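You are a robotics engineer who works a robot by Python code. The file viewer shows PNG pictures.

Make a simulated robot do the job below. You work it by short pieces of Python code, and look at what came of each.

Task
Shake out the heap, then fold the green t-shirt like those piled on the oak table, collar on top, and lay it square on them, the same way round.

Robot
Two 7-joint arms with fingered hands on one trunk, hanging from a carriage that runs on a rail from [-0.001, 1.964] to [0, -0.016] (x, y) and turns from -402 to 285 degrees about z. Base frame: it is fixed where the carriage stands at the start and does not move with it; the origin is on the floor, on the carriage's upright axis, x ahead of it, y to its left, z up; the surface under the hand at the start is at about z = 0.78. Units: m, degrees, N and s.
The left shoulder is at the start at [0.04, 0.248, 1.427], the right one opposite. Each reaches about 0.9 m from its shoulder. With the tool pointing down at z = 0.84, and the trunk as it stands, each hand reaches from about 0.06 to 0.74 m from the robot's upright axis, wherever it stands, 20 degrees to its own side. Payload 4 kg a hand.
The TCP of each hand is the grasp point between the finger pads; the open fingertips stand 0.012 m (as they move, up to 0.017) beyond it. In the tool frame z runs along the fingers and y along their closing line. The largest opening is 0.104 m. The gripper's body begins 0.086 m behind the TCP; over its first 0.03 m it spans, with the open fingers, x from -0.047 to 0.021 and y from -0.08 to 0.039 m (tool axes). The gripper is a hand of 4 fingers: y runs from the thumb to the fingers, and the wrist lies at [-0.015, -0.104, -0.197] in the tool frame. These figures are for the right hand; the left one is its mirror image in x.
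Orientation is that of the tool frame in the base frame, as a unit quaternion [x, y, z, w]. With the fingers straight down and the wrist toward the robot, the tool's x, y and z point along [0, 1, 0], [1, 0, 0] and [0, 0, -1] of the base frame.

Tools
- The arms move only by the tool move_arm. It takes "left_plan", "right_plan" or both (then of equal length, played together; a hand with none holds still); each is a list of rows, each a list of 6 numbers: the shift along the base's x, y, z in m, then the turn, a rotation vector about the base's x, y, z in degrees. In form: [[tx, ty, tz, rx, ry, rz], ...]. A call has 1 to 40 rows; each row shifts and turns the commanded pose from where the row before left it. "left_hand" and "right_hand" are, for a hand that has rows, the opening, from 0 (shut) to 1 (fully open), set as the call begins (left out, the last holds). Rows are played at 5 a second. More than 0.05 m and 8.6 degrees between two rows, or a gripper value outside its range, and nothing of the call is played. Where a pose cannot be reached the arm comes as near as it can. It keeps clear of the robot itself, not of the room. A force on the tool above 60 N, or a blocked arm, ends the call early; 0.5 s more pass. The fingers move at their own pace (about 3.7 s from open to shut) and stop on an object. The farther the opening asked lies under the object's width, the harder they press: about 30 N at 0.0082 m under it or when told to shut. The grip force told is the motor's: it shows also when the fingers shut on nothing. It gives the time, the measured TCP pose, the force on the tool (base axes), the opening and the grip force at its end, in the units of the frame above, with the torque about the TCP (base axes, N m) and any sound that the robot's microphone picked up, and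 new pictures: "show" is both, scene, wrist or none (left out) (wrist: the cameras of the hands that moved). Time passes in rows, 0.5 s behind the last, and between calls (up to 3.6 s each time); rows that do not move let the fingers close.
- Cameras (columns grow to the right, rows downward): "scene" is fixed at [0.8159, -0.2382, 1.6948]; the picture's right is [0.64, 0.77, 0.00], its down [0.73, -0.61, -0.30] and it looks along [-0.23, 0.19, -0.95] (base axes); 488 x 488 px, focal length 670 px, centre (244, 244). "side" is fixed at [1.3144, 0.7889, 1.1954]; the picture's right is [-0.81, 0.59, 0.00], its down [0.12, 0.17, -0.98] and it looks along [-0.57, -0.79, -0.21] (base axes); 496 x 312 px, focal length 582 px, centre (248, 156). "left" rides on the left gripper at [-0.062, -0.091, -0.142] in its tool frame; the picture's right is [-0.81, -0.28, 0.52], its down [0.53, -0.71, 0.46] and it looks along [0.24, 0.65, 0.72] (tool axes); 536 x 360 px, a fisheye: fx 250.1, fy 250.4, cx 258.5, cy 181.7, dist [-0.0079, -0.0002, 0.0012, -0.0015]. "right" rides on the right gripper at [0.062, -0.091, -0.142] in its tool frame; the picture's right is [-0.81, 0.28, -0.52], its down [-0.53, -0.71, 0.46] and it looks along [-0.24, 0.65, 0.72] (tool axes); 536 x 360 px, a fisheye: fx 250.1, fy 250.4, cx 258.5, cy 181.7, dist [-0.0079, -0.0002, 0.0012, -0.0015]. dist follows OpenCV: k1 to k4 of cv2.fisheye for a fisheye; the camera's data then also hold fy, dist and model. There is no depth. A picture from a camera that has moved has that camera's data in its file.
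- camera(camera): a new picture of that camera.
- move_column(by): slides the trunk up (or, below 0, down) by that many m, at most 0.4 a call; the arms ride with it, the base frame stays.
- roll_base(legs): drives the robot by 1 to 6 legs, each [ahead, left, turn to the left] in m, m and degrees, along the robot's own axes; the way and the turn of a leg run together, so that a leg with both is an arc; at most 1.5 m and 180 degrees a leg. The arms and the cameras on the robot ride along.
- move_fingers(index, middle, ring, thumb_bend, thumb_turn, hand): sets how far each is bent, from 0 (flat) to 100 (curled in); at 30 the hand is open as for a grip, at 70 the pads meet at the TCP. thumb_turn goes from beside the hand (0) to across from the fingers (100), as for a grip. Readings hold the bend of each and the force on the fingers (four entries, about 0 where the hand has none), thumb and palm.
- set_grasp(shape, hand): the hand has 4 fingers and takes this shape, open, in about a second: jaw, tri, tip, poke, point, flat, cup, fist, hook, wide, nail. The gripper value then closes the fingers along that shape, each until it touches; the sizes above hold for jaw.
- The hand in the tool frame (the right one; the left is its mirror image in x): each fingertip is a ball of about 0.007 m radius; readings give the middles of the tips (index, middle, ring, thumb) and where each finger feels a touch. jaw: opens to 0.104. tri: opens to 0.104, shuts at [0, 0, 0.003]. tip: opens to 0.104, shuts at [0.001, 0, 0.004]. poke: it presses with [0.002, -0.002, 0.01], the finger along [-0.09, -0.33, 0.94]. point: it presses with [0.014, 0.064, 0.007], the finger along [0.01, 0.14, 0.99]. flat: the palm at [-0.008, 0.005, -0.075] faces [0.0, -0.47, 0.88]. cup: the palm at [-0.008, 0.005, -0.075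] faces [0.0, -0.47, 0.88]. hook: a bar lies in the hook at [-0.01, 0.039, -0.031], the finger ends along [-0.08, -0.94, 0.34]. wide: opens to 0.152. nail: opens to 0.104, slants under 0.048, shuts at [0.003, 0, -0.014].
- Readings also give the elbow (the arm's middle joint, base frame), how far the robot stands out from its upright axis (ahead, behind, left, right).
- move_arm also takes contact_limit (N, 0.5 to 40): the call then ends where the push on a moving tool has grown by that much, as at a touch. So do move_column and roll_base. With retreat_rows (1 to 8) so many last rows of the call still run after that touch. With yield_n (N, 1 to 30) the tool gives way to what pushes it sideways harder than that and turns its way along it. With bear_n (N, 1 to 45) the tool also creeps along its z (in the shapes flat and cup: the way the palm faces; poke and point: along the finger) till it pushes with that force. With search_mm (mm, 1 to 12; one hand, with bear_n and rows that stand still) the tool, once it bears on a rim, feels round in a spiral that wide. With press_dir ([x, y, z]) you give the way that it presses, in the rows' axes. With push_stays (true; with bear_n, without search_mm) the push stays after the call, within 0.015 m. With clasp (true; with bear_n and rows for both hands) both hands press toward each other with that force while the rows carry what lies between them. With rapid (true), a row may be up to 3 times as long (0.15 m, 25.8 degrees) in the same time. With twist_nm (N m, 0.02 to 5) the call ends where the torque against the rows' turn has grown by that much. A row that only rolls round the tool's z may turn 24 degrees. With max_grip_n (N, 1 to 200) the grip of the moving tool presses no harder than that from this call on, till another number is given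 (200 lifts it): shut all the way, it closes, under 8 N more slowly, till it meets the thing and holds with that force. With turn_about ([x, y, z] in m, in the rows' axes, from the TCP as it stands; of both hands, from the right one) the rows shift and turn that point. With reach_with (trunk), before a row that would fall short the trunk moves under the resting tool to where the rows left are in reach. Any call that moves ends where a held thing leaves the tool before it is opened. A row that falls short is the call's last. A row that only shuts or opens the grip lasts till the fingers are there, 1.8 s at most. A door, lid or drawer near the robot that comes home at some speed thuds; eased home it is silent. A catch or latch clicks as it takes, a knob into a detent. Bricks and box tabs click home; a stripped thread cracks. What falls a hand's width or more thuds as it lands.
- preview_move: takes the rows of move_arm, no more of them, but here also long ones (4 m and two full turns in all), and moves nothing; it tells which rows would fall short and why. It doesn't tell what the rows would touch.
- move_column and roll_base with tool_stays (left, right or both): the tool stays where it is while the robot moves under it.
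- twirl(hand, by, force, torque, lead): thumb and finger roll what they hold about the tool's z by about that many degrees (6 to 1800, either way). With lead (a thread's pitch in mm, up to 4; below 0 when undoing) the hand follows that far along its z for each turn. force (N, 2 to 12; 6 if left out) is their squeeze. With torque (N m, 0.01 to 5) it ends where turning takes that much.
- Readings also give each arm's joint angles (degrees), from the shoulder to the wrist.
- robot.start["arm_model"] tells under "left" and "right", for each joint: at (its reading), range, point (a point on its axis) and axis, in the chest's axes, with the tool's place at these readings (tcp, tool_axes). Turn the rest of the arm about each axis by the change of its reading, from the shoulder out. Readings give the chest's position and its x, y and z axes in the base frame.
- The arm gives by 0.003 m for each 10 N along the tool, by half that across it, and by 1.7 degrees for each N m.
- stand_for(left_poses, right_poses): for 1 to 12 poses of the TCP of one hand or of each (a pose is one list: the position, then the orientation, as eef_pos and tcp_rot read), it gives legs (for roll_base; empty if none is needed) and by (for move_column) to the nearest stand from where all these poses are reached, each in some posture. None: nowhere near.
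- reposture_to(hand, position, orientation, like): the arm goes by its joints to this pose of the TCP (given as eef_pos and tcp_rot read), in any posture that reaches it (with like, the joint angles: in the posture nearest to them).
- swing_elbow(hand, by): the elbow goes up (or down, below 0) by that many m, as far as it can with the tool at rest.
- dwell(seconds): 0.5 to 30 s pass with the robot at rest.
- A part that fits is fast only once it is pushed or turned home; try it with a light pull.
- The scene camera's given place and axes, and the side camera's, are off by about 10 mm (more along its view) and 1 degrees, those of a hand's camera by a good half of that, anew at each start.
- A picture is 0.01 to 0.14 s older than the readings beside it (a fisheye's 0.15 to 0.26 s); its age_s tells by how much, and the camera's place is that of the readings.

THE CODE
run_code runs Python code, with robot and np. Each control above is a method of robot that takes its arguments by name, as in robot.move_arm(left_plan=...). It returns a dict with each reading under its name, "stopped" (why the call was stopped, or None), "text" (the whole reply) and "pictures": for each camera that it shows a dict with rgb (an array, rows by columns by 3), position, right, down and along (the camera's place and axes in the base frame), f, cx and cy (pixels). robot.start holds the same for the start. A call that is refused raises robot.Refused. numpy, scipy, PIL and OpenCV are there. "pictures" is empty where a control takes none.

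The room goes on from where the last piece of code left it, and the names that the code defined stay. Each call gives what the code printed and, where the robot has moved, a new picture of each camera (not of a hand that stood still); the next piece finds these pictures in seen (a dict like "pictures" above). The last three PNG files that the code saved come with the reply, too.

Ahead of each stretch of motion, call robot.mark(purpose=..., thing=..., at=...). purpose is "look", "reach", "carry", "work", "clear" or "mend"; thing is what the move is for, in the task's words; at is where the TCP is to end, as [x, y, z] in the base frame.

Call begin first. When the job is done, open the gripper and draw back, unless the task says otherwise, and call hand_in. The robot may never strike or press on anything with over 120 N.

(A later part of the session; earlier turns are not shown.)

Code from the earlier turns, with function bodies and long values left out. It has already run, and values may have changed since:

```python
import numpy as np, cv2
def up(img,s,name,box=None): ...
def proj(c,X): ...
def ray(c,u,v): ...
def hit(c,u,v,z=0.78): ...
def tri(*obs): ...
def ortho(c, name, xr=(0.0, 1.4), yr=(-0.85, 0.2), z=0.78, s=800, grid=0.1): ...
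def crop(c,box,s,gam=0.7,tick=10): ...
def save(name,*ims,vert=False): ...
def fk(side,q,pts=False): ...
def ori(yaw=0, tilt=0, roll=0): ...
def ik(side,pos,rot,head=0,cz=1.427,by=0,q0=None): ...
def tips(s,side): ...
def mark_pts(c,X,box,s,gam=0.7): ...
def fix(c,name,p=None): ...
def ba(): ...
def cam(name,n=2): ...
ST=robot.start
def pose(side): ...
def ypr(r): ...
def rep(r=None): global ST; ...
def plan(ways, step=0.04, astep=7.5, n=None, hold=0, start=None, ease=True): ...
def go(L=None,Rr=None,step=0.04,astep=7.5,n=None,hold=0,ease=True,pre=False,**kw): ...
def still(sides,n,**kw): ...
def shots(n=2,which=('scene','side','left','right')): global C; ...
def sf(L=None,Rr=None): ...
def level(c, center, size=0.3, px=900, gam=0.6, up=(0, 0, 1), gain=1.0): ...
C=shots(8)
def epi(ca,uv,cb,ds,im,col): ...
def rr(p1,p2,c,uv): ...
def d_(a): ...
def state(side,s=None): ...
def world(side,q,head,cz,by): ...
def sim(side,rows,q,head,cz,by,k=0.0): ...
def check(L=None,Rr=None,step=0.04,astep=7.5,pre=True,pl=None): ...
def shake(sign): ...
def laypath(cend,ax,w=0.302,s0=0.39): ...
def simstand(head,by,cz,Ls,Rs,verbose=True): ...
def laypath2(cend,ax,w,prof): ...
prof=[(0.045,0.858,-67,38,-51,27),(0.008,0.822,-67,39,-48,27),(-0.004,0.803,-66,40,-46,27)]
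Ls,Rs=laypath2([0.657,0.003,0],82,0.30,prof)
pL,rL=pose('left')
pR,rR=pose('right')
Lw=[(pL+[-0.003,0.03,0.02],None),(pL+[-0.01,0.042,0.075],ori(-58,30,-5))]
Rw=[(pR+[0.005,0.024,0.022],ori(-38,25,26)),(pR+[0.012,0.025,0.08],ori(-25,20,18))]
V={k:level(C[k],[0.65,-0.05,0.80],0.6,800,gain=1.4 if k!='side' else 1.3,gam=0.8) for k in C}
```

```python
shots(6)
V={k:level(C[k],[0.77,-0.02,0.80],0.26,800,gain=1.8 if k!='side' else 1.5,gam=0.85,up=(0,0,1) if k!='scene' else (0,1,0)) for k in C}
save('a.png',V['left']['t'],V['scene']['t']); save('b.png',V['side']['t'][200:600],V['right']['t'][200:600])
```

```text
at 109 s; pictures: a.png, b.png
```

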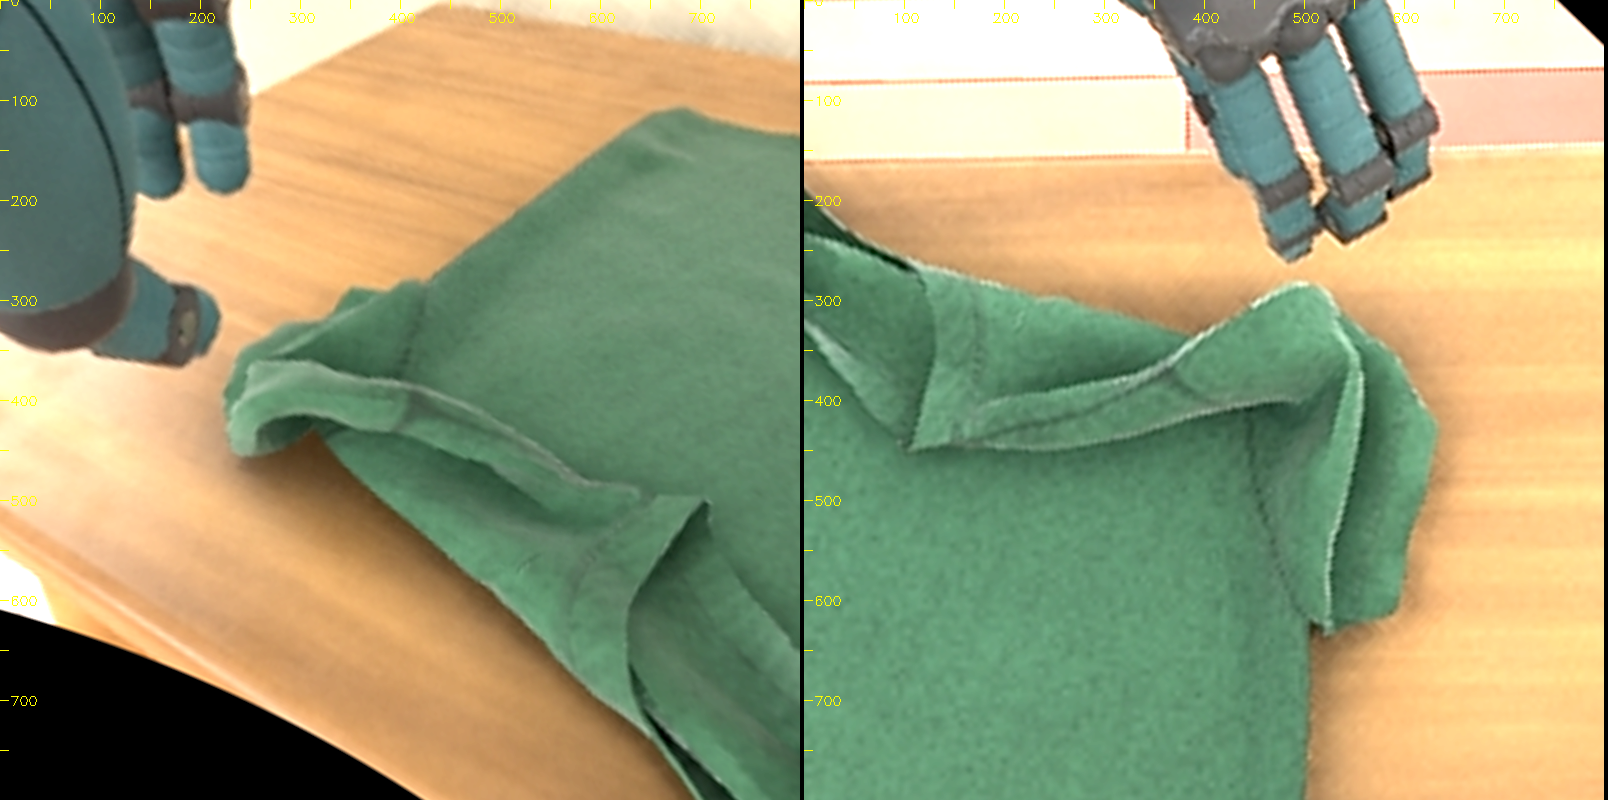

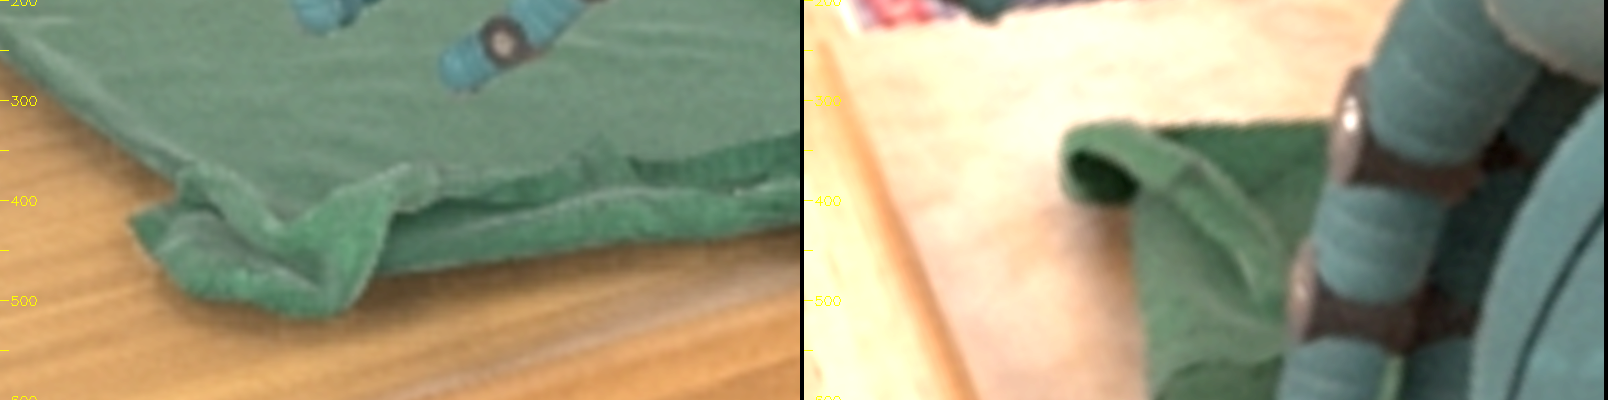

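```python
robot.mark(purpose='work',thing='green t-shirt, smooth the turned-back shoulder',at=[0.70,0.115,0.803])
o=ori(-80,-7,0)
Lw=[([0.745,0.005,0.875],ori(-70,10,-2)),([0.70,-0.012,0.84],o),([0.698,-0.012,0.8025],o)]
Rw=[([0.52,-0.02,0.92],ori(-20,15,12)),([0.51,-0.14,0.94],ori(-15,10,5)),([0.51,-0.20,0.94],ori(-12,8,0))]
check(Lw,Rw,0.03)
go(L=Lw,Rr=Rw,step=0.03,left_hand=0.9,right_hand=0.35)
print(tips(ST,'left'))
shots(2)
V={k:level(C[k],[0.70,-0.02,0.80],0.26,800,gain=1.8 if k!='side' else 1.5,gam=0.85,up=(0,0,1) if k!='scene' else (0,1,0)) for k in C}
save('a.png',V['left']['t'],V['scene']['t']); save('b.png',V['side']['t'][200:600],V['right']['t'][200:600])
```

```text
left rows 11 elbow min y 0.298 min z 1.020 | wrist min y 0.071 min z 1.005 | err 0.000 end q [ 34.  45. -33.  72.  71. -64. -40.] elbow [0.43 0.3  1.04]
right rows 11 elbow min y -0.391 min z 1.016 | wrist min y -0.187 min z 1.030 | err 0.000 end q [ 60.  13. -74.  95.  25. -72.  55.] elbow [ 0.09 -0.39  1.07]
every row is in reach
t 111.8 stopped None base [-0.0005, 0.0336, -35.6] chest z 1.2285 out [0.67, 0.09, 0.54, 0.36]
  left [ 0.6978 -0.0121  0.803 ] ytr [-80.  -7.   0.] F [-0.2, 0.1, -0.2] w 0.0942 gf 0.0 ff [0.0, 0.0, 0.0, 0.0, 0.0, 0.0] elb [0.43 0.3  1.04] q [ 34.  45. -32.  72.  71. -64. -40.]
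  right [ 0.5108 -0.1999  0.9394] ytr [-12.   8.  -0.] F [0.6, 0.1, 0.0] w 0.0363 gf 0.0 ff [0.0, 0.0, 0.1, 0.0, 0.0, 0.0] elb [ 0.1  -0.41  1.12] q [ 69.  14. -84.  95.  31. -68.  62.]
  > left joints allow a turn about the tool's z of: [50.0, -180.0] | right joints allow a turn about the tool's z of: [110.0, -140.0] | stops so far: 1
[[ 0.7017 -0.0652  0.7933]
 [ 0.7181 -0.0616  0.7925]
 [ 0.7333 -0.0603  0.7967]
 [ 0.6883  0.0421  0.8067]]
at 112 s; pictures: scene, right, left, side, a.png, b.png
```

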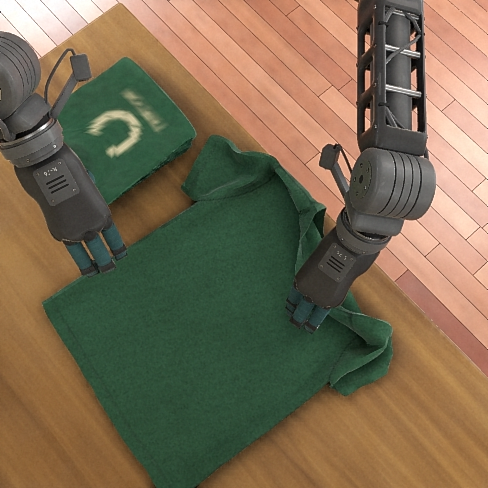

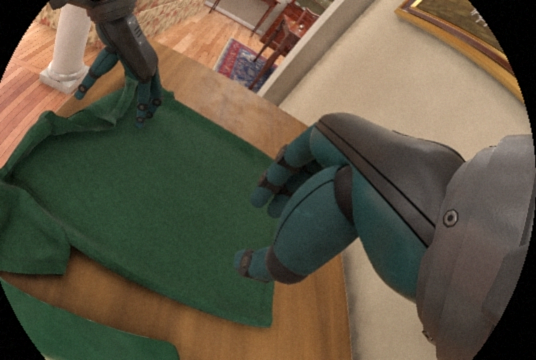

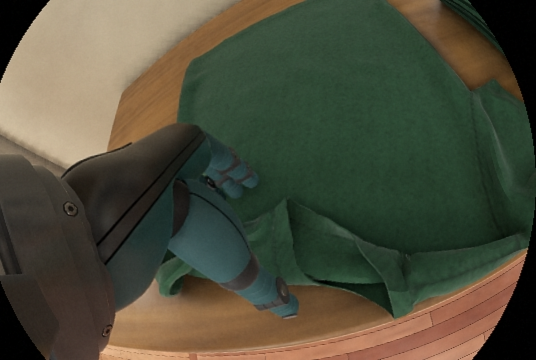

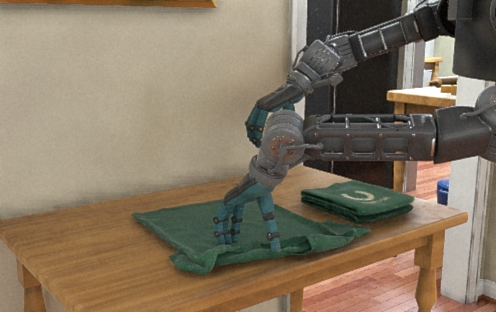

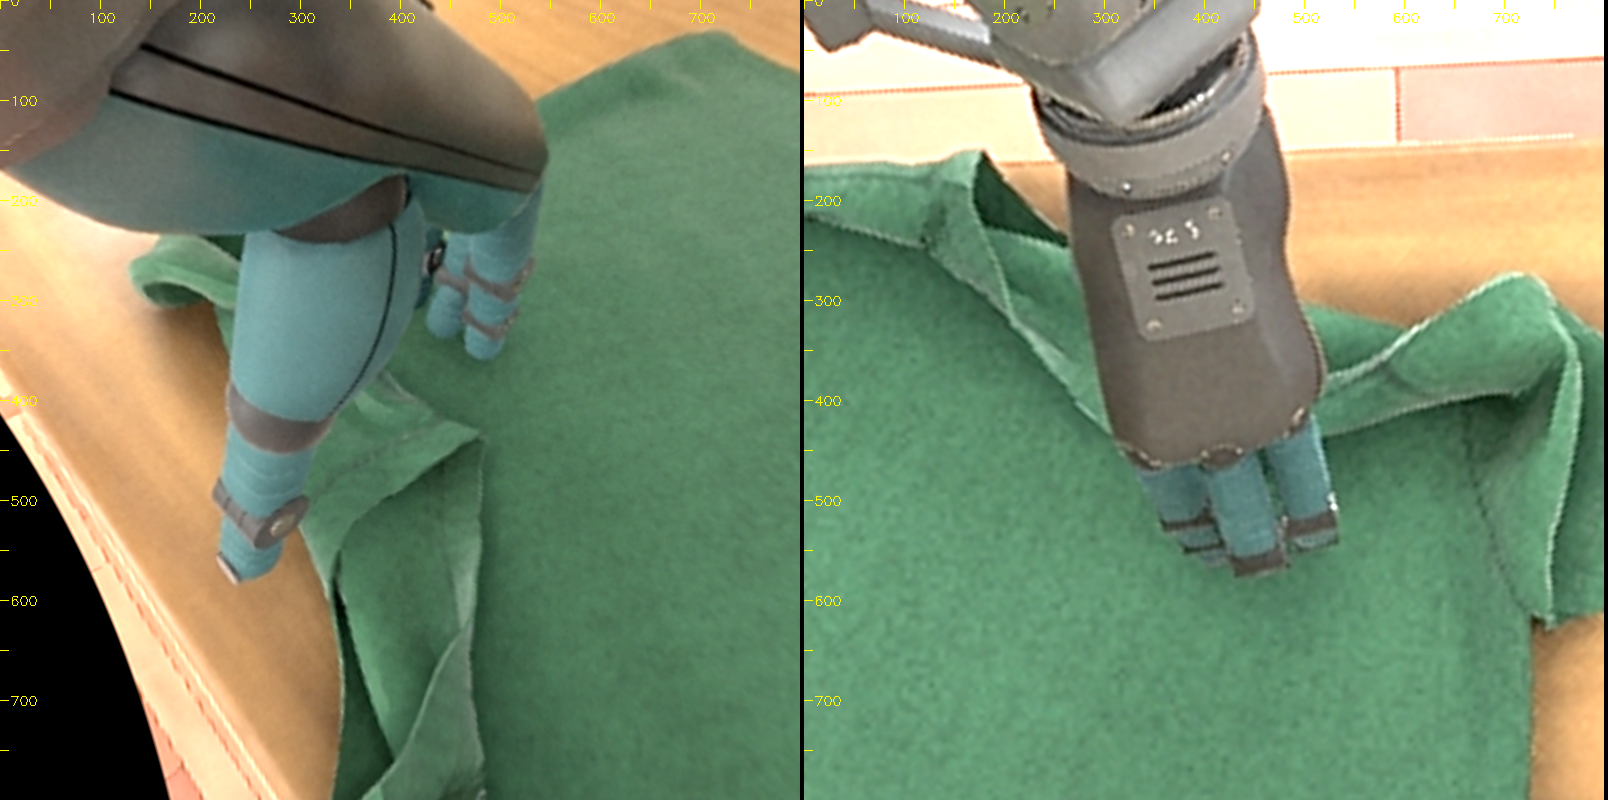

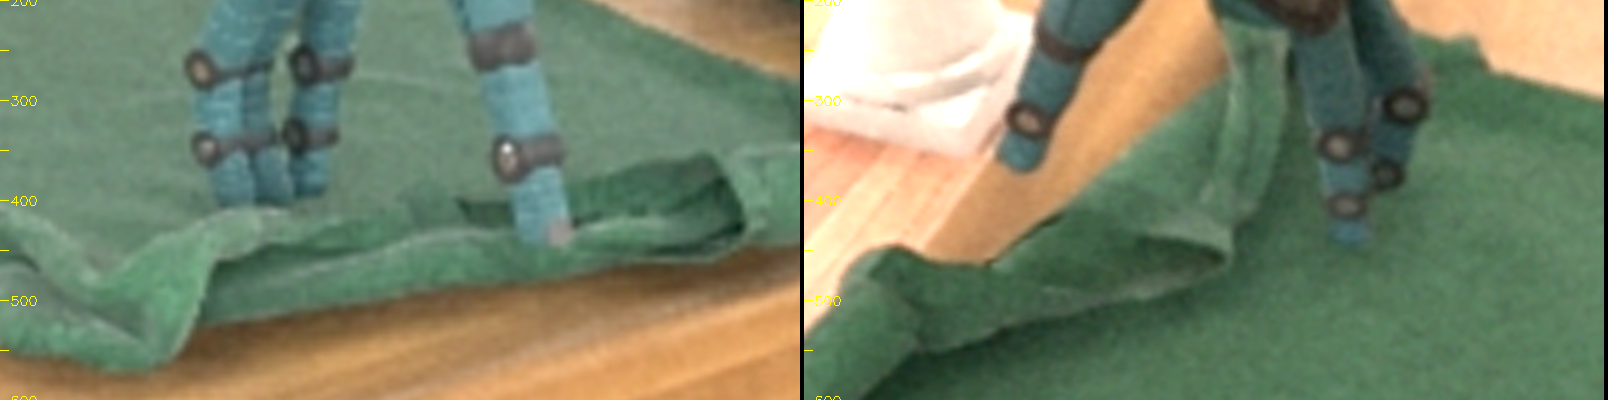

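```python
go(L=[([0.701,0.02,0.8035],None),([0.705,0.065,0.808],None)],step=0.014)
shots(2)
V={k:level(C[k],[0.70,0.01,0.80],0.26,800,gain=1.8 if k!='side' else 1.5,gam=0.85,up=(0,0,1) if k!='scene' else (0,1,0)) for k in C}
save('a.png',V['left']['t'],V['scene']['t']); save('b.png',V['side']['t'][200:600],V['right']['t'][200:600])
```

```text
t 113.4 stopped None base [-0.0005, 0.0336, -35.6] chest z 1.2285 out [0.63, 0.09, 0.58, 0.36]
  left [0.7047 0.0648 0.8076] ytr [-80.  -7.   0.] F [-1.0, 0.1, 0.1] w 0.0942 gf 0.1 ff [0.1, 0.0, 0.1, 0.0, 0.0, 0.0] elb [0.42 0.35 1.06] q [ 26.  53. -26.  76.  78. -64. -46.]
  right [ 0.5106 -0.1995  0.939 ] ytr [-12.   8.  -0.] F [0.4, -0.3, 0.0] w 0.0363 gf 0.0 ff [0.1, 0.0, 0.0, 0.0, 0.1, 0.1] elb [ 0.1  -0.41  1.12] q [ 69.  14. -84.  95.  31. -68.  62.]
  > left joints allow a turn about the tool's z of: [60.0, -200.0] | stops so far: 1
at 114 s; pictures: scene, left, side, a.png, b.png
```

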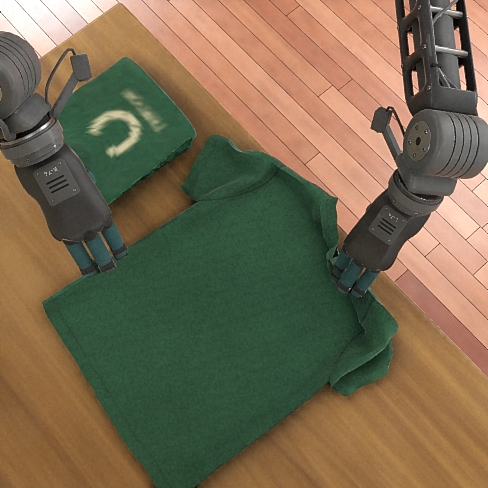

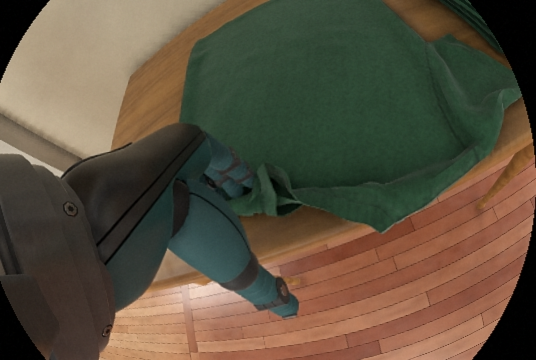

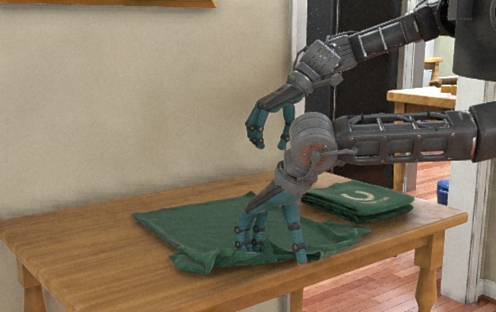

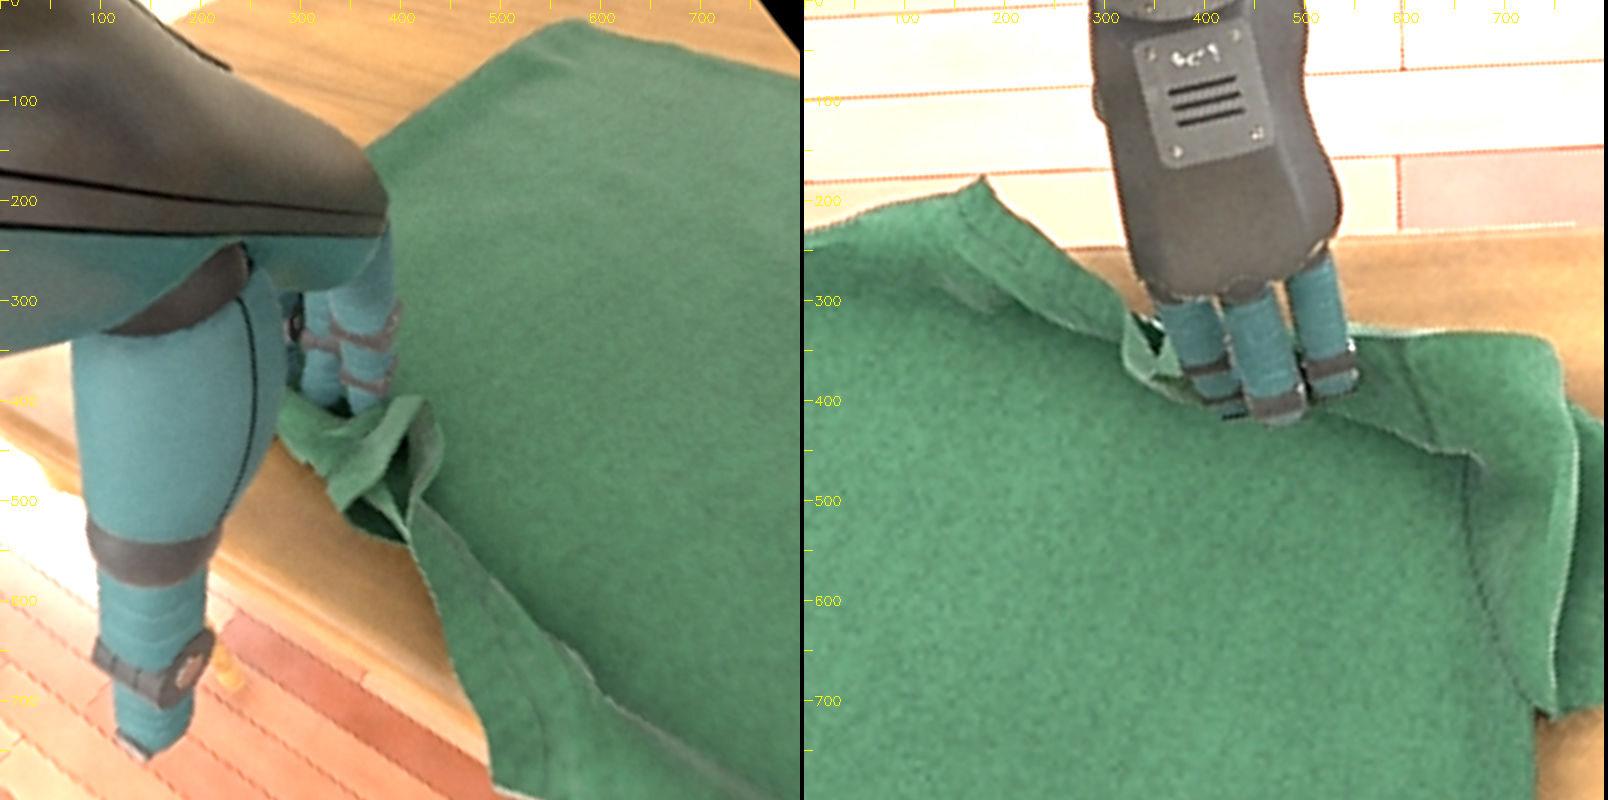

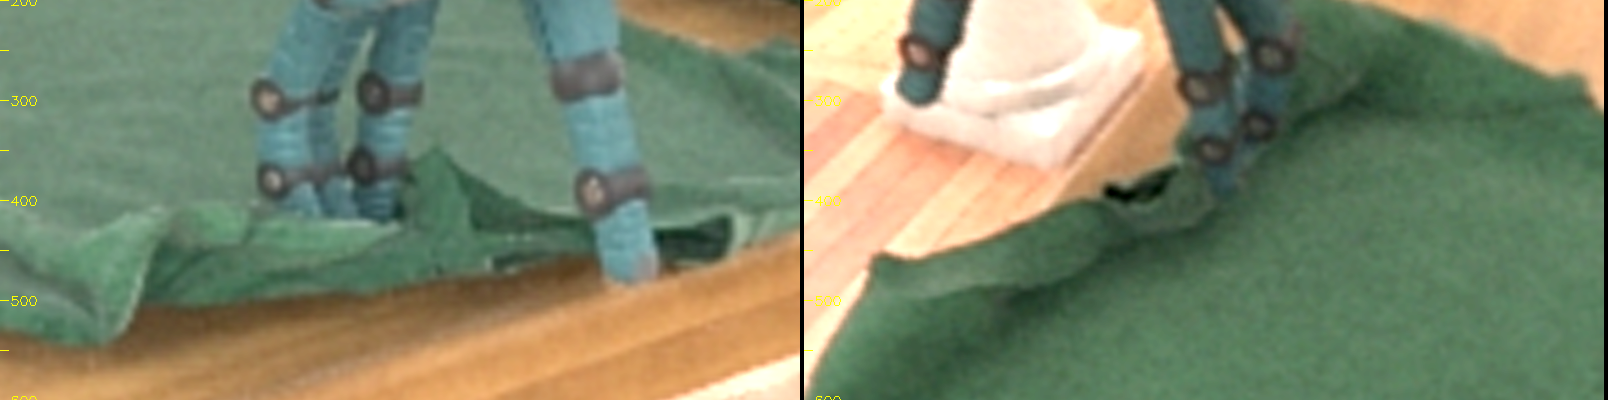

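```python
go(L=[([0.709,0.10,0.805],None),([0.714,0.138,0.806],None),([0.735,0.14,0.85],ori(-72,0,0)),([0.79,0.08,0.90],ori(-58,6,0))],step=0.02,hold=1)
shots(3)
save('a.png',ortho(C['scene'],None,(0.35,0.95),(-0.40,0.15),z=0.79,s=1600,grid=0.05))
V={k:level(C[k],[0.74,0.01,0.80],0.34,800,gain=1.8 if k!='side' else 1.5,gam=0.85,up=(0,0,1) if k!='scene' else (0,1,0)) for k in C}
save('b.png',V['side']['t'],V['left']['t'])
```

```text
t 116.6 stopped None base [-0.0005, 0.0336, -35.6] chest z 1.2285 out [0.69, 0.09, 0.62, 0.36]
  left [0.7905 0.0795 0.9007] ytr [-58.   6.  -0.] F [-0.3, 0.3, -0.2] w 0.0942 gf 0.0 ff [0.0, 0.0, 0.0, 0.0, 0.0, 0.0] elb [0.43 0.36 1.08] q [ 29.  56. -18.  73.  79. -56. -32.]
  right [ 0.5107 -0.1995  0.9391] ytr [-12.   8.  -0.] F [0.1, 0.0, -0.2] w 0.0363 gf 0.1 ff [0.0, 0.0, 0.0, 0.1, 0.0, 0.1] elb [ 0.1  -0.41  1.12] q [ 69.  14. -84.  95.  31. -68.  62.]
  > left joints allow a turn about the tool's z of: [50.0, -170.0] | stops so far: 1
at 117 s; pictures: scene, left, side, a.png, b.png
```

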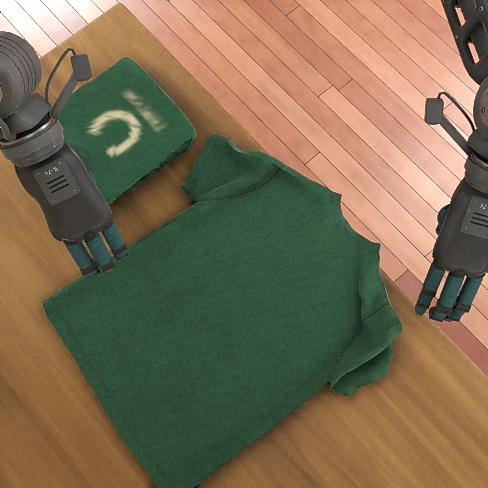

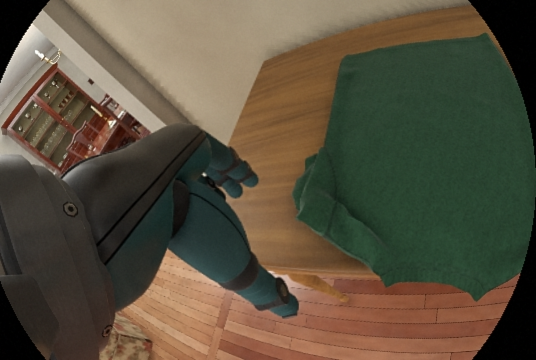

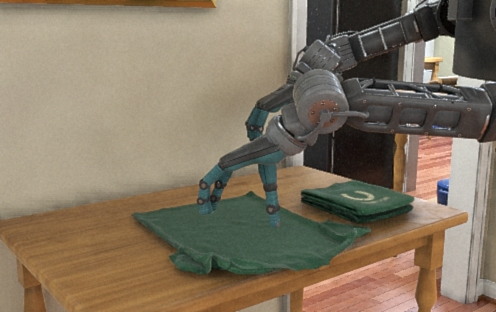

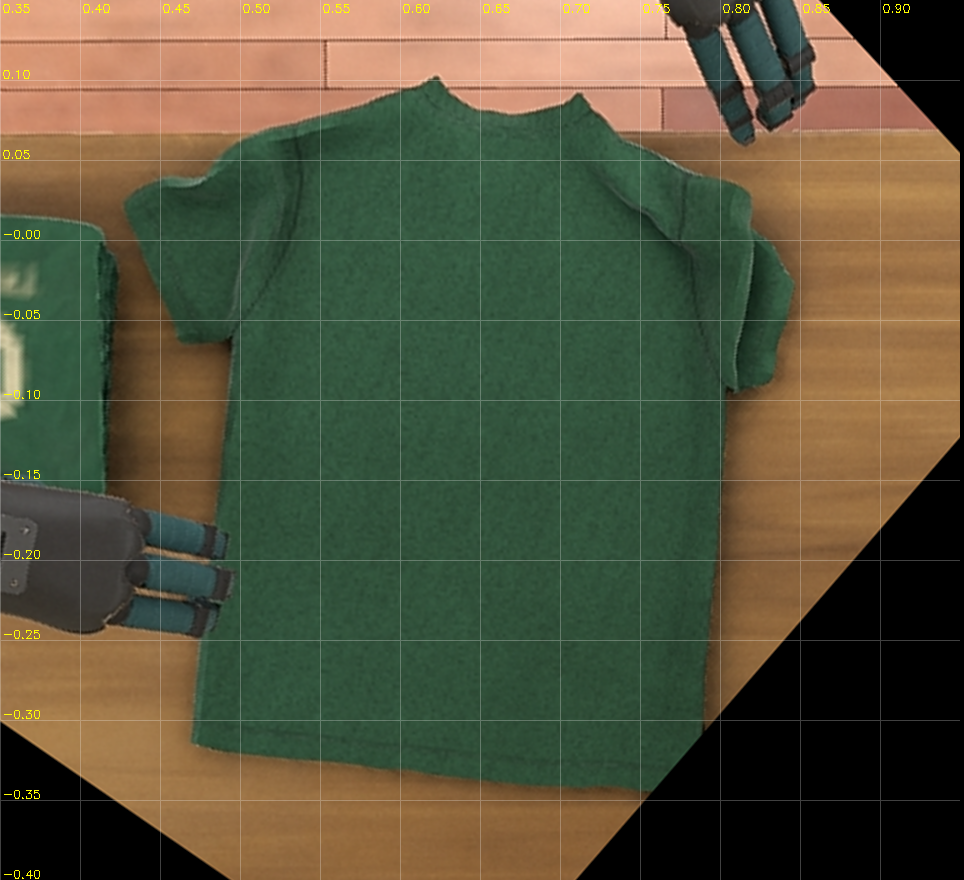

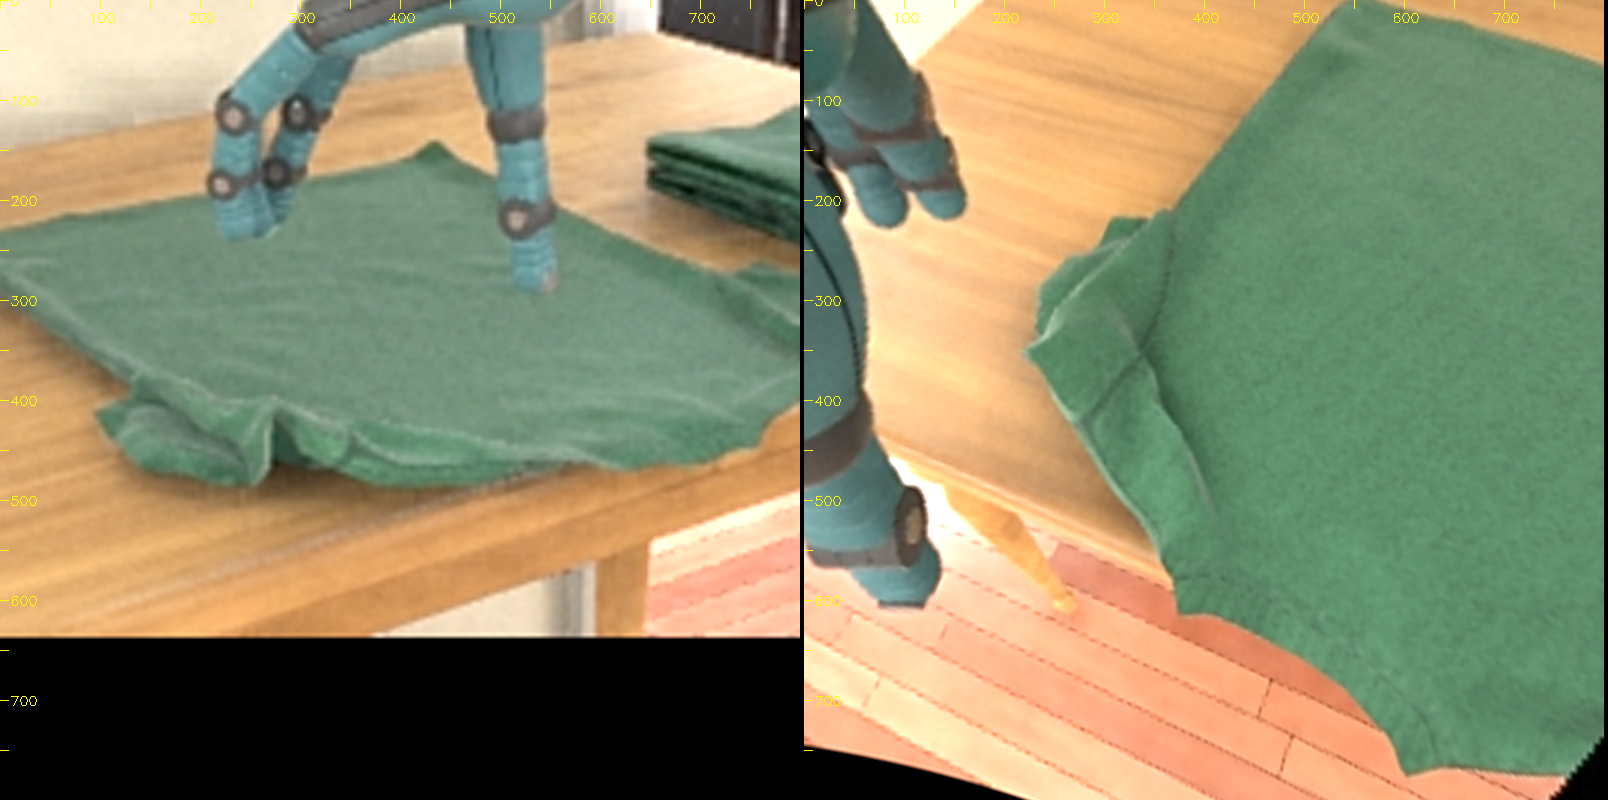

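```python
O=np.array([0.6285,-0.3315,0]); AX=d_(84.9); LT=d_(-5.1)
robot.mark(purpose='reach',thing='green t-shirt, far sleeve',at=[0.80,-0.033,0.80])
o=ori(-13,-6,0)
Lw=[([0.80,0.02,0.92],ori(-35,0,0)),([0.7985,-0.036,0.925],o)]
check(Lw,None,0.03)
go(L=Lw,step=0.03,left_hand=0.58)
rep(robot.move_column(by=-0.10))
print(tips(ST,'left'))
shots(2)
V={k:level(C[k],[0.82,-0.04,0.80],0.2,800,gain=1.8 if k!='side' else 1.5,gam=0.85,up=(0,0,1) if k!='scene' else (0,1,0)) for k in C}
save('b.png',V['side']['t'],V['left']['t'])
```

```text
left rows 8 elbow min y 0.236 min z 1.076 | wrist min y -0.002 min z 1.092 | err 0.000 end q [ 50.  38. -34.  69.  34. -76.  34.] elbow [0.47 0.24 1.08]
every row is in reach
t 118.7 stopped None base [-0.0005, 0.0336, -35.6] chest z 1.2285 out [0.76, 0.09, 0.51, 0.36]
  left [ 0.7988 -0.0357  0.9246] ytr [-13.  -6.   0.] F [-0.2, 0.0, 0.0] w 0.0592 gf 0.0 ff [0.1, 0.0, 0.0, 0.0, 0.1, 0.0] elb [0.46 0.23 1.08] q [ 50.  38. -33.  69.  33. -76.  34.]
  right [ 0.5107 -0.1995  0.9391] ytr [-12.   8.  -0.] F [0.0, -0.3, -0.3] w 0.0363 gf 0.1 ff [0.0, 0.0, 0.1, 0.0, 0.0, 0.0] elb [ 0.1  -0.41  1.12] q [ 69.  14. -84.  95.  31. -68.  62.]
  > left joints allow a turn about the tool's z of: [70.0, -70.0] | stops so far: 1
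t 120.5 stopped None base [-0.0005, 0.0336, -35.6] chest z 1.128 out [0.76, 0.09, 0.52, 0.36]
  left [ 0.7994 -0.0363  0.8267] ytr [-13.  -5.   0.] F [0.2, -0.3, -0.1] w 0.0592 gf 0.0 ff [0.0, 0.0, 0.0, 0.0, 0.0, 0.0] elb [0.47 0.24 0.98] q [ 50.  38. -34.  69.  34. -76.  34.]
  right [ 0.5108 -0.2002  0.8411] ytr [-12.   8.  -0.] F [0.3, -0.5, -0.2] w 0.0363 gf 0.1 ff [0.0, 0.0, 0.1, 0.1, 0.1, 0.0] elb [ 0.1  -0.41  1.02] q [ 69.  14. -84.  95.  31. -68.  62.]
  > stops so far: 1
[[ 0.834  -0.0506  0.8192]
 [ 0.8372 -0.034   0.8197]
 [ 0.842  -0.019   0.8229]
 [ 0.7622 -0.0278  0.8264]]
at 121 s; pictures: scene, right, left, side, b.png
```

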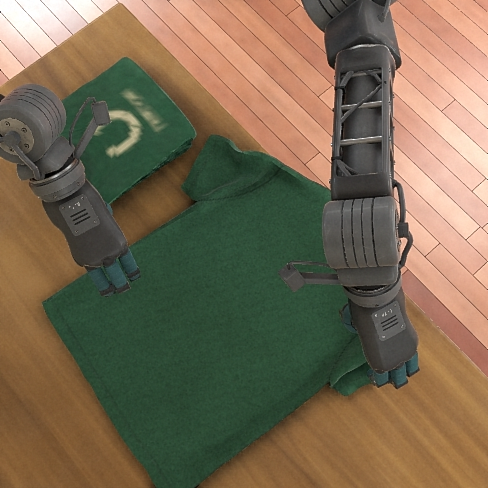

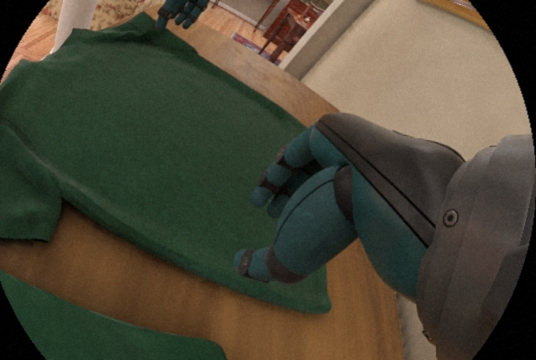

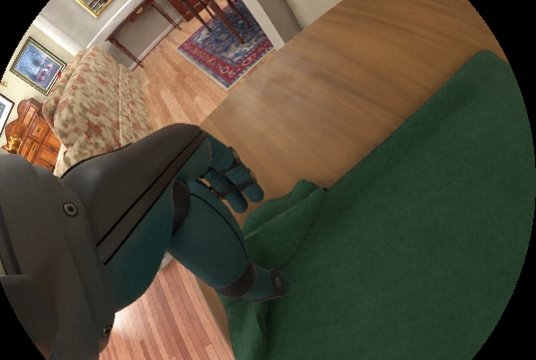

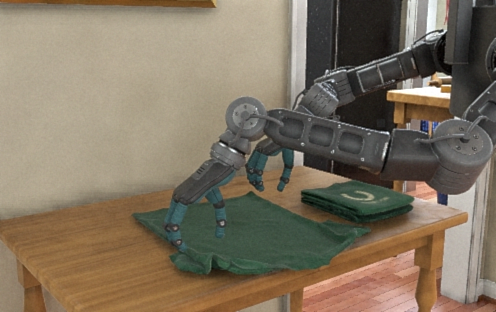

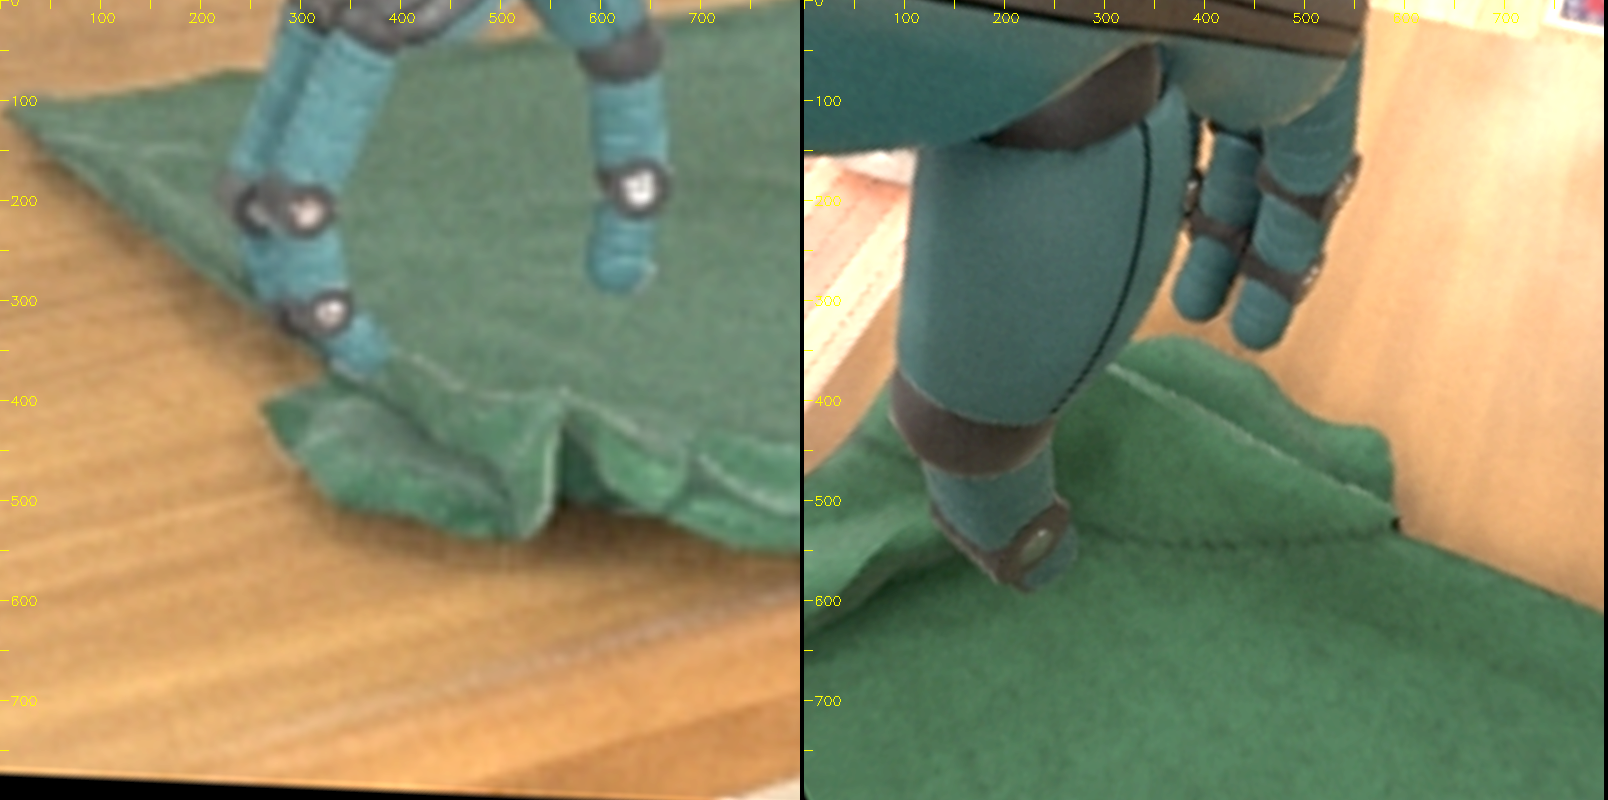

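```python
robot.mark(purpose='work',thing='green t-shirt, draw the far sleeve flat',at=[0.83,-0.036,0.797])
go(L=[([0.798,-0.036,0.790],None)],step=0.01,contact_limit=2.5)
print(tips(ST,'left'))
rep(robot.move_arm(left_plan=[[0.]*6]+[[0.005,0.0003,0,0,0,0]]*6,bear_n=3))
print(tips(ST,'left'))
shots(2)
V={k:level(C[k],[0.83,-0.04,0.80],0.2,800,gain=1.8 if k!='side' else 1.5,gam=0.85,up=(0,0,1) if k!='scene' else (0,1,0)) for k in C}
save('b.png',V['side']['t'],V['left']['t'])
```

```text
t 122.8 stopped stopped in row 5 (left hand): the force on the tool changed by as much as was asked; the commanded pose now lies on the row's line, as far along as the tool got base [-0.0005, 0.0336, -35.6] chest z 1.128 out [0.76, 0.09, 0.51, 0.36]
  left [ 0.798  -0.0352  0.7922] ytr [-13.  -5.   0.] F [-0.7, 0.2, 1.6] w 0.0595 gf 0.0 ff [0.0, 0.0, 0.0, 0.1, 0.1, 0.1] elb [0.46 0.24 0.97] q [ 48.  38. -35.  68.  32. -72.  35.]
  right [ 0.5108 -0.1998  0.8399] ytr [-12.   8.  -0.] F [0.2, 0.0, 0.0] w 0.0363 gf 0.0 ff [0.0, 0.0, 0.1, 0.0, 0.1, 0.1] elb [ 0.1  -0.41  1.02] q [ 69.  14. -84.  95.  31. -68.  62.]
  > left joints allow a turn about the tool's z of: [70.0, -70.0] | stops so far: 1 | stopped in row 5 (left hand): the force on the tool changed by as much as was asked; the commanded pose now lies on the row's line, as far along as the tool got
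[[ 0.8326 -0.0495  0.7848]
 [ 0.8358 -0.0329  0.7853]
 [ 0.8406 -0.0179  0.7885]
 [ 0.7608 -0.0267  0.7919]]
t 124.7 stopped None base [-0.0005, 0.0336, -35.6] chest z 1.128 out [0.78, 0.09, 0.5, 0.36]
  left [ 0.8278 -0.034   0.7922] ytr [-13.  -6.   0.] F [-0.8, -0.2, 3.7] w 0.0592 gf 0.1 ff [0.0, 0.0, 0.0, 0.1, 0.0, 0.1] elb [0.47 0.21 0.98] q [ 53.  35. -35.  57.  33. -69.  30.]
  right [ 0.5109 -0.1998  0.8399] ytr [-12.   8.  -0.] F [0.1, 0.0, 0.1] w 0.0363 gf 0.1 ff [0.0, 0.1, 0.1, 0.1, 0.0, 0.0] elb [ 0.1  -0.41  1.02] q [ 69.  14. -84.  95.  31. -68.  62.]
  > left joints allow a turn about the tool's z of: [50.0, -50.0] | stops so far: 1
[[ 0.8613 -0.0492  0.7854]
 [ 0.8656 -0.0317  0.7852]
 [ 0.8704 -0.0167  0.7885]
 [ 0.7906 -0.0255  0.792 ]]
at 125 s; pictures: scene, left, side, b.png
```

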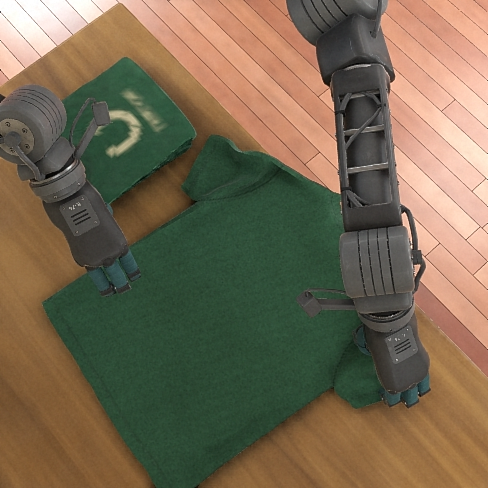

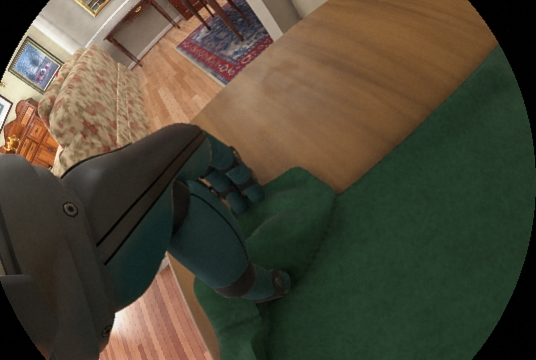

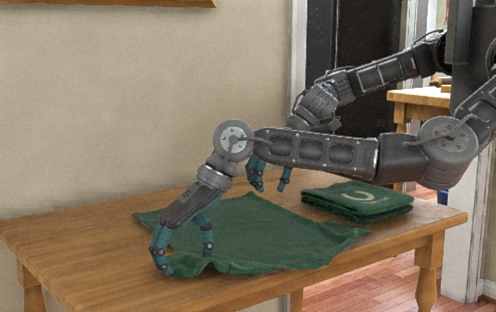

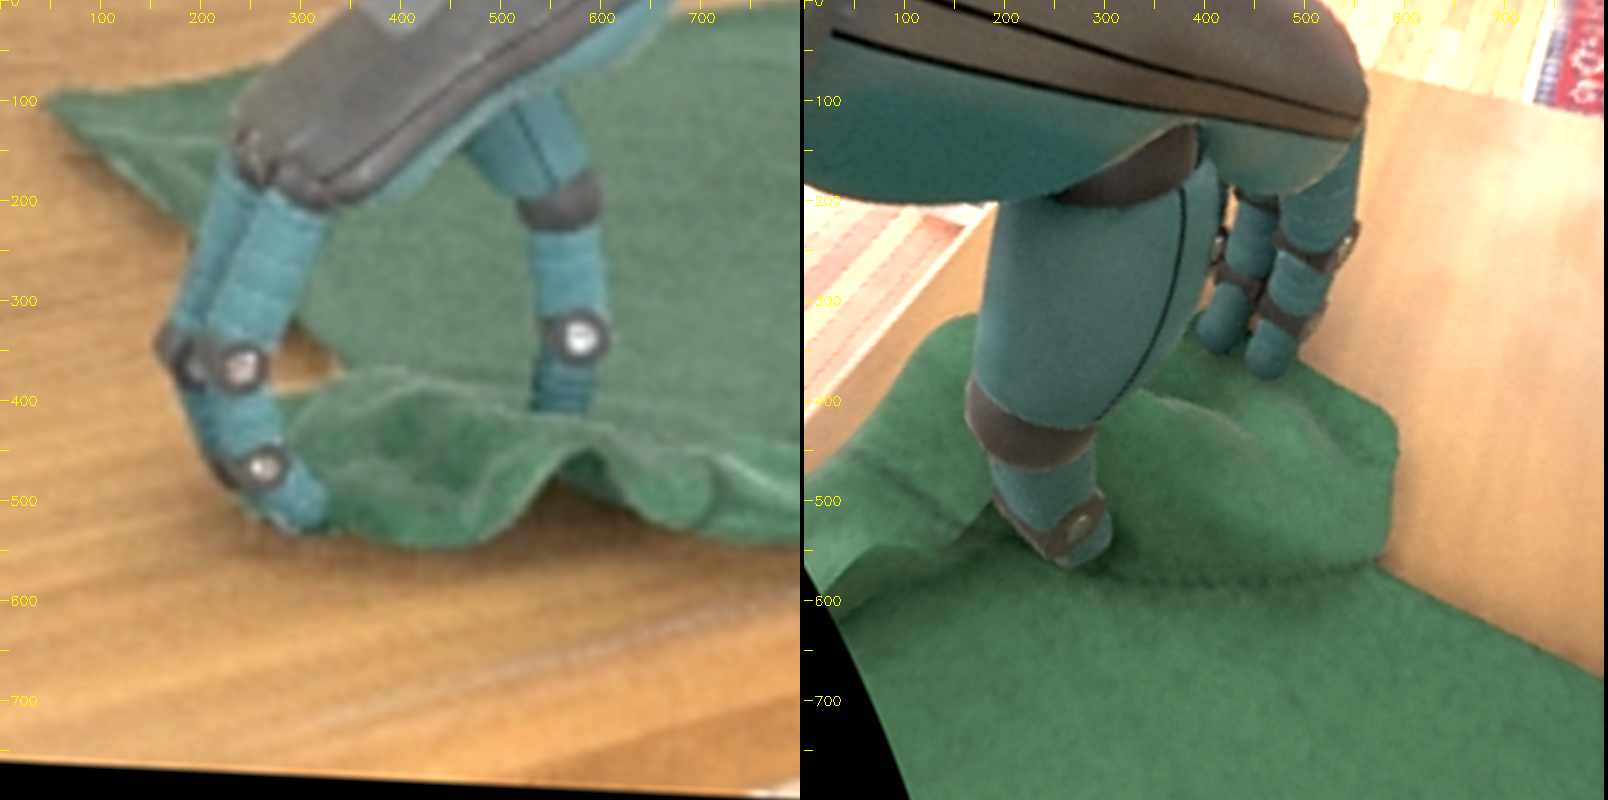

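```python
robot.mark(purpose='reach',thing='green t-shirt, far sleeve end',at=[0.840,-0.038,0.792])
go(L=[([0.831,-0.035,0.815],None),([0.840,-0.038,0.818],ori(-13,0,0))],step=0.01,left_hand=0.33)
go(L=[([0.840,-0.038,0.795],None)],step=0.01)
still(['left'],5,bear_n=7)
print(tips(ST,'left'))
def pinch(sides,hs=(0.16,0.0),n=5,F=7):
    for h in hs: still(sides,n,bear_n=F,**{s+'_hand':h for s in sides})
    for s in sides: print(s,ST[s+'_fingertips'])
pinch(['left'])
shots(2)
V={k:level(C[k],[0.83,-0.04,0.80],0.2,800,gain=1.8 if k!='side' else 1.5,gam=0.85,up=(0,0,1) if k!='scene' else (0,1,0)) for k in C}
save('b.png',V['side']['t'],V['left']['t'])
```

```text
t 125.7 stopped stopped in row 4 (left hand): the held thing left the tool; the commanded pose is now the measured one base [-0.0005, 0.0336, -35.6] chest z 1.128 out [0.77, 0.09, 0.5, 0.36]
  left [ 0.8322 -0.0354  0.8134] ytr [-13.  -4.   0.] F [-0.1, 0.1, 0.2] w 0.0301 gf 0.0 ff [0.0, 0.0, 0.1, 0.0, 0.0, 0.0] elb [0.47 0.21 0.98] q [ 54.  35. -34.  59.  32. -70.  30.]
  right [ 0.5105 -0.1999  0.8399] ytr [-12.   8.  -0.] F [0.3, -0.3, 0.1] w 0.0363 gf 0.1 ff [0.1, 0.0, 0.0, 0.0, 0.0, 0.1] elb [ 0.1  -0.41  1.02] q [ 69.  14. -84.  95.  31. -68.  62.]
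  > left joints allow a turn about the tool's z of: [60.0, -60.0] | stops so far: 1 | stopped in row 4 (left hand): the held thing left the tool; the commanded pose is now the measured one
t 126.9 stopped None base [-0.0005, 0.0336, -35.6] chest z 1.128 out [0.78, 0.09, 0.49, 0.36]
  left [ 0.8397 -0.0383  0.7948] ytr [-13.  -4.   0.] F [-0.4, 0.2, 0.2] w 0.0329 gf 0.0 ff [0.1, 0.1, 0.0, 0.0, 0.0, 0.1] elb [0.47 0.2  0.98] q [ 54.  33. -35.  54.  31. -67.  29.]
  right [ 0.5106 -0.1999  0.8399] ytr [-12.   8.  -0.] F [0.4, -0.1, -0.2] w 0.0363 gf 0.0 ff [0.0, 0.0, 0.1, 0.1, 0.0, 0.0] elb [ 0.1  -0.41  1.02] q [ 69.  14. -84.  95.  31. -68.  62.]
  > left joints allow a turn about the tool's z of: [50.0, -50.0] | stops so far: 1
t 128.5 stopped None base [-0.0005, 0.0336, -35.6] chest z 1.1281 out [0.78, 0.09, 0.49, 0.36]
  left [ 0.8409 -0.0386  0.7898] ytr [-13.  -3.  -0.] F [-1.5, 0.4, 7.1] w 0.0329 gf 0.0 ff [0.0, 0.0, 0.0, 0.1, 0.0, 0.0] elb [0.47 0.2  0.98] q [ 54.  33. -35.  54.  31. -66.  29.]
  right [ 0.5111 -0.1998  0.8399] ytr [-12.   8.  -0.] F [0.2, -0.1, -0.2] w 0.0363 gf 0.1 ff [0.0, 0.1, 0.0, 0.0, 0.1, 0.1] elb [ 0.1  -0.41  1.02] q [ 69.  14. -84.  95.  31. -68.  62.]
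  > left joints allow a turn about the tool's z of: [50.0, -50.0] | stops so far: 1
[[ 0.8608 -0.0494  0.7843]
 [ 0.8664 -0.0335  0.7842]
 [ 0.872  -0.0171  0.7886]
 [ 0.8156 -0.0335  0.7879]]
t 130.4 stopped None base [-0.0005, 0.0336, -35.6] chest z 1.1281 out [0.78, 0.09, 0.49, 0.36]
  left [ 0.8416 -0.0388  0.7885] ytr [-13.  -4.  -0.] F [-0.3, -0.4, 7.5] w 0.0109 gf 1.3 ff [0.0, 0.0, 0.0, 0.0, 0.0, 0.0] elb [0.47 0.2  0.98] q [ 54.  33. -35.  54.  31. -65.  29.]
  right [ 0.5112 -0.2     0.8405] ytr [-12.   8.  -0.] F [0.5, -0.2, -0.4] w 0.0363 gf 0.1 ff [0.0, 0.0, 0.0, 0.0, 0.0, 0.1] elb [ 0.1  -0.41  1.02] q [ 69.  14. -84.  95.  31. -68.  62.]
  > left joints allow a turn about the tool's z of: [50.0, -50.0] | stops so far: 1
t 132.1 stopped None base [-0.0005, 0.0336, -35.6] chest z 1.128 out [0.77, 0.09, 0.49, 0.36]
  left [ 0.8414 -0.0381  0.7892] ytr [-13.  -4.  -0.] F [-0.1, 0.4, 7.1] w 0.0003 gf 29.4 ff [0.0, 0.1, 0.0, 0.0, 0.1, 0.1] elb [0.47 0.2  0.98] q [ 54.  33. -35.  54.  31. -66.  30.]
  right [ 0.5112 -0.1998  0.8405] ytr [-12.   8.  -0.] F [0.1, -0.1, -0.4] w 0.0363 gf 0.1 ff [0.1, 0.0, 0.0, 0.0, 0.0, 0.1] elb [ 0.1  -0.41  1.02] q [ 69.  14. -84.  95.  31. -68.  62.]
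  > left joints allow a turn about the tool's z of: [50.0, -50.0] | stops so far: 1
left [[-0.008, 0.0081, 0.0046], [0.0124, 0.0064, 0.0034], [0.0269, 0.0032, 0.0012], [0.0003, -0.0067, 0.0019]]
at 132 s; pictures: scene, left, side, b.png
```

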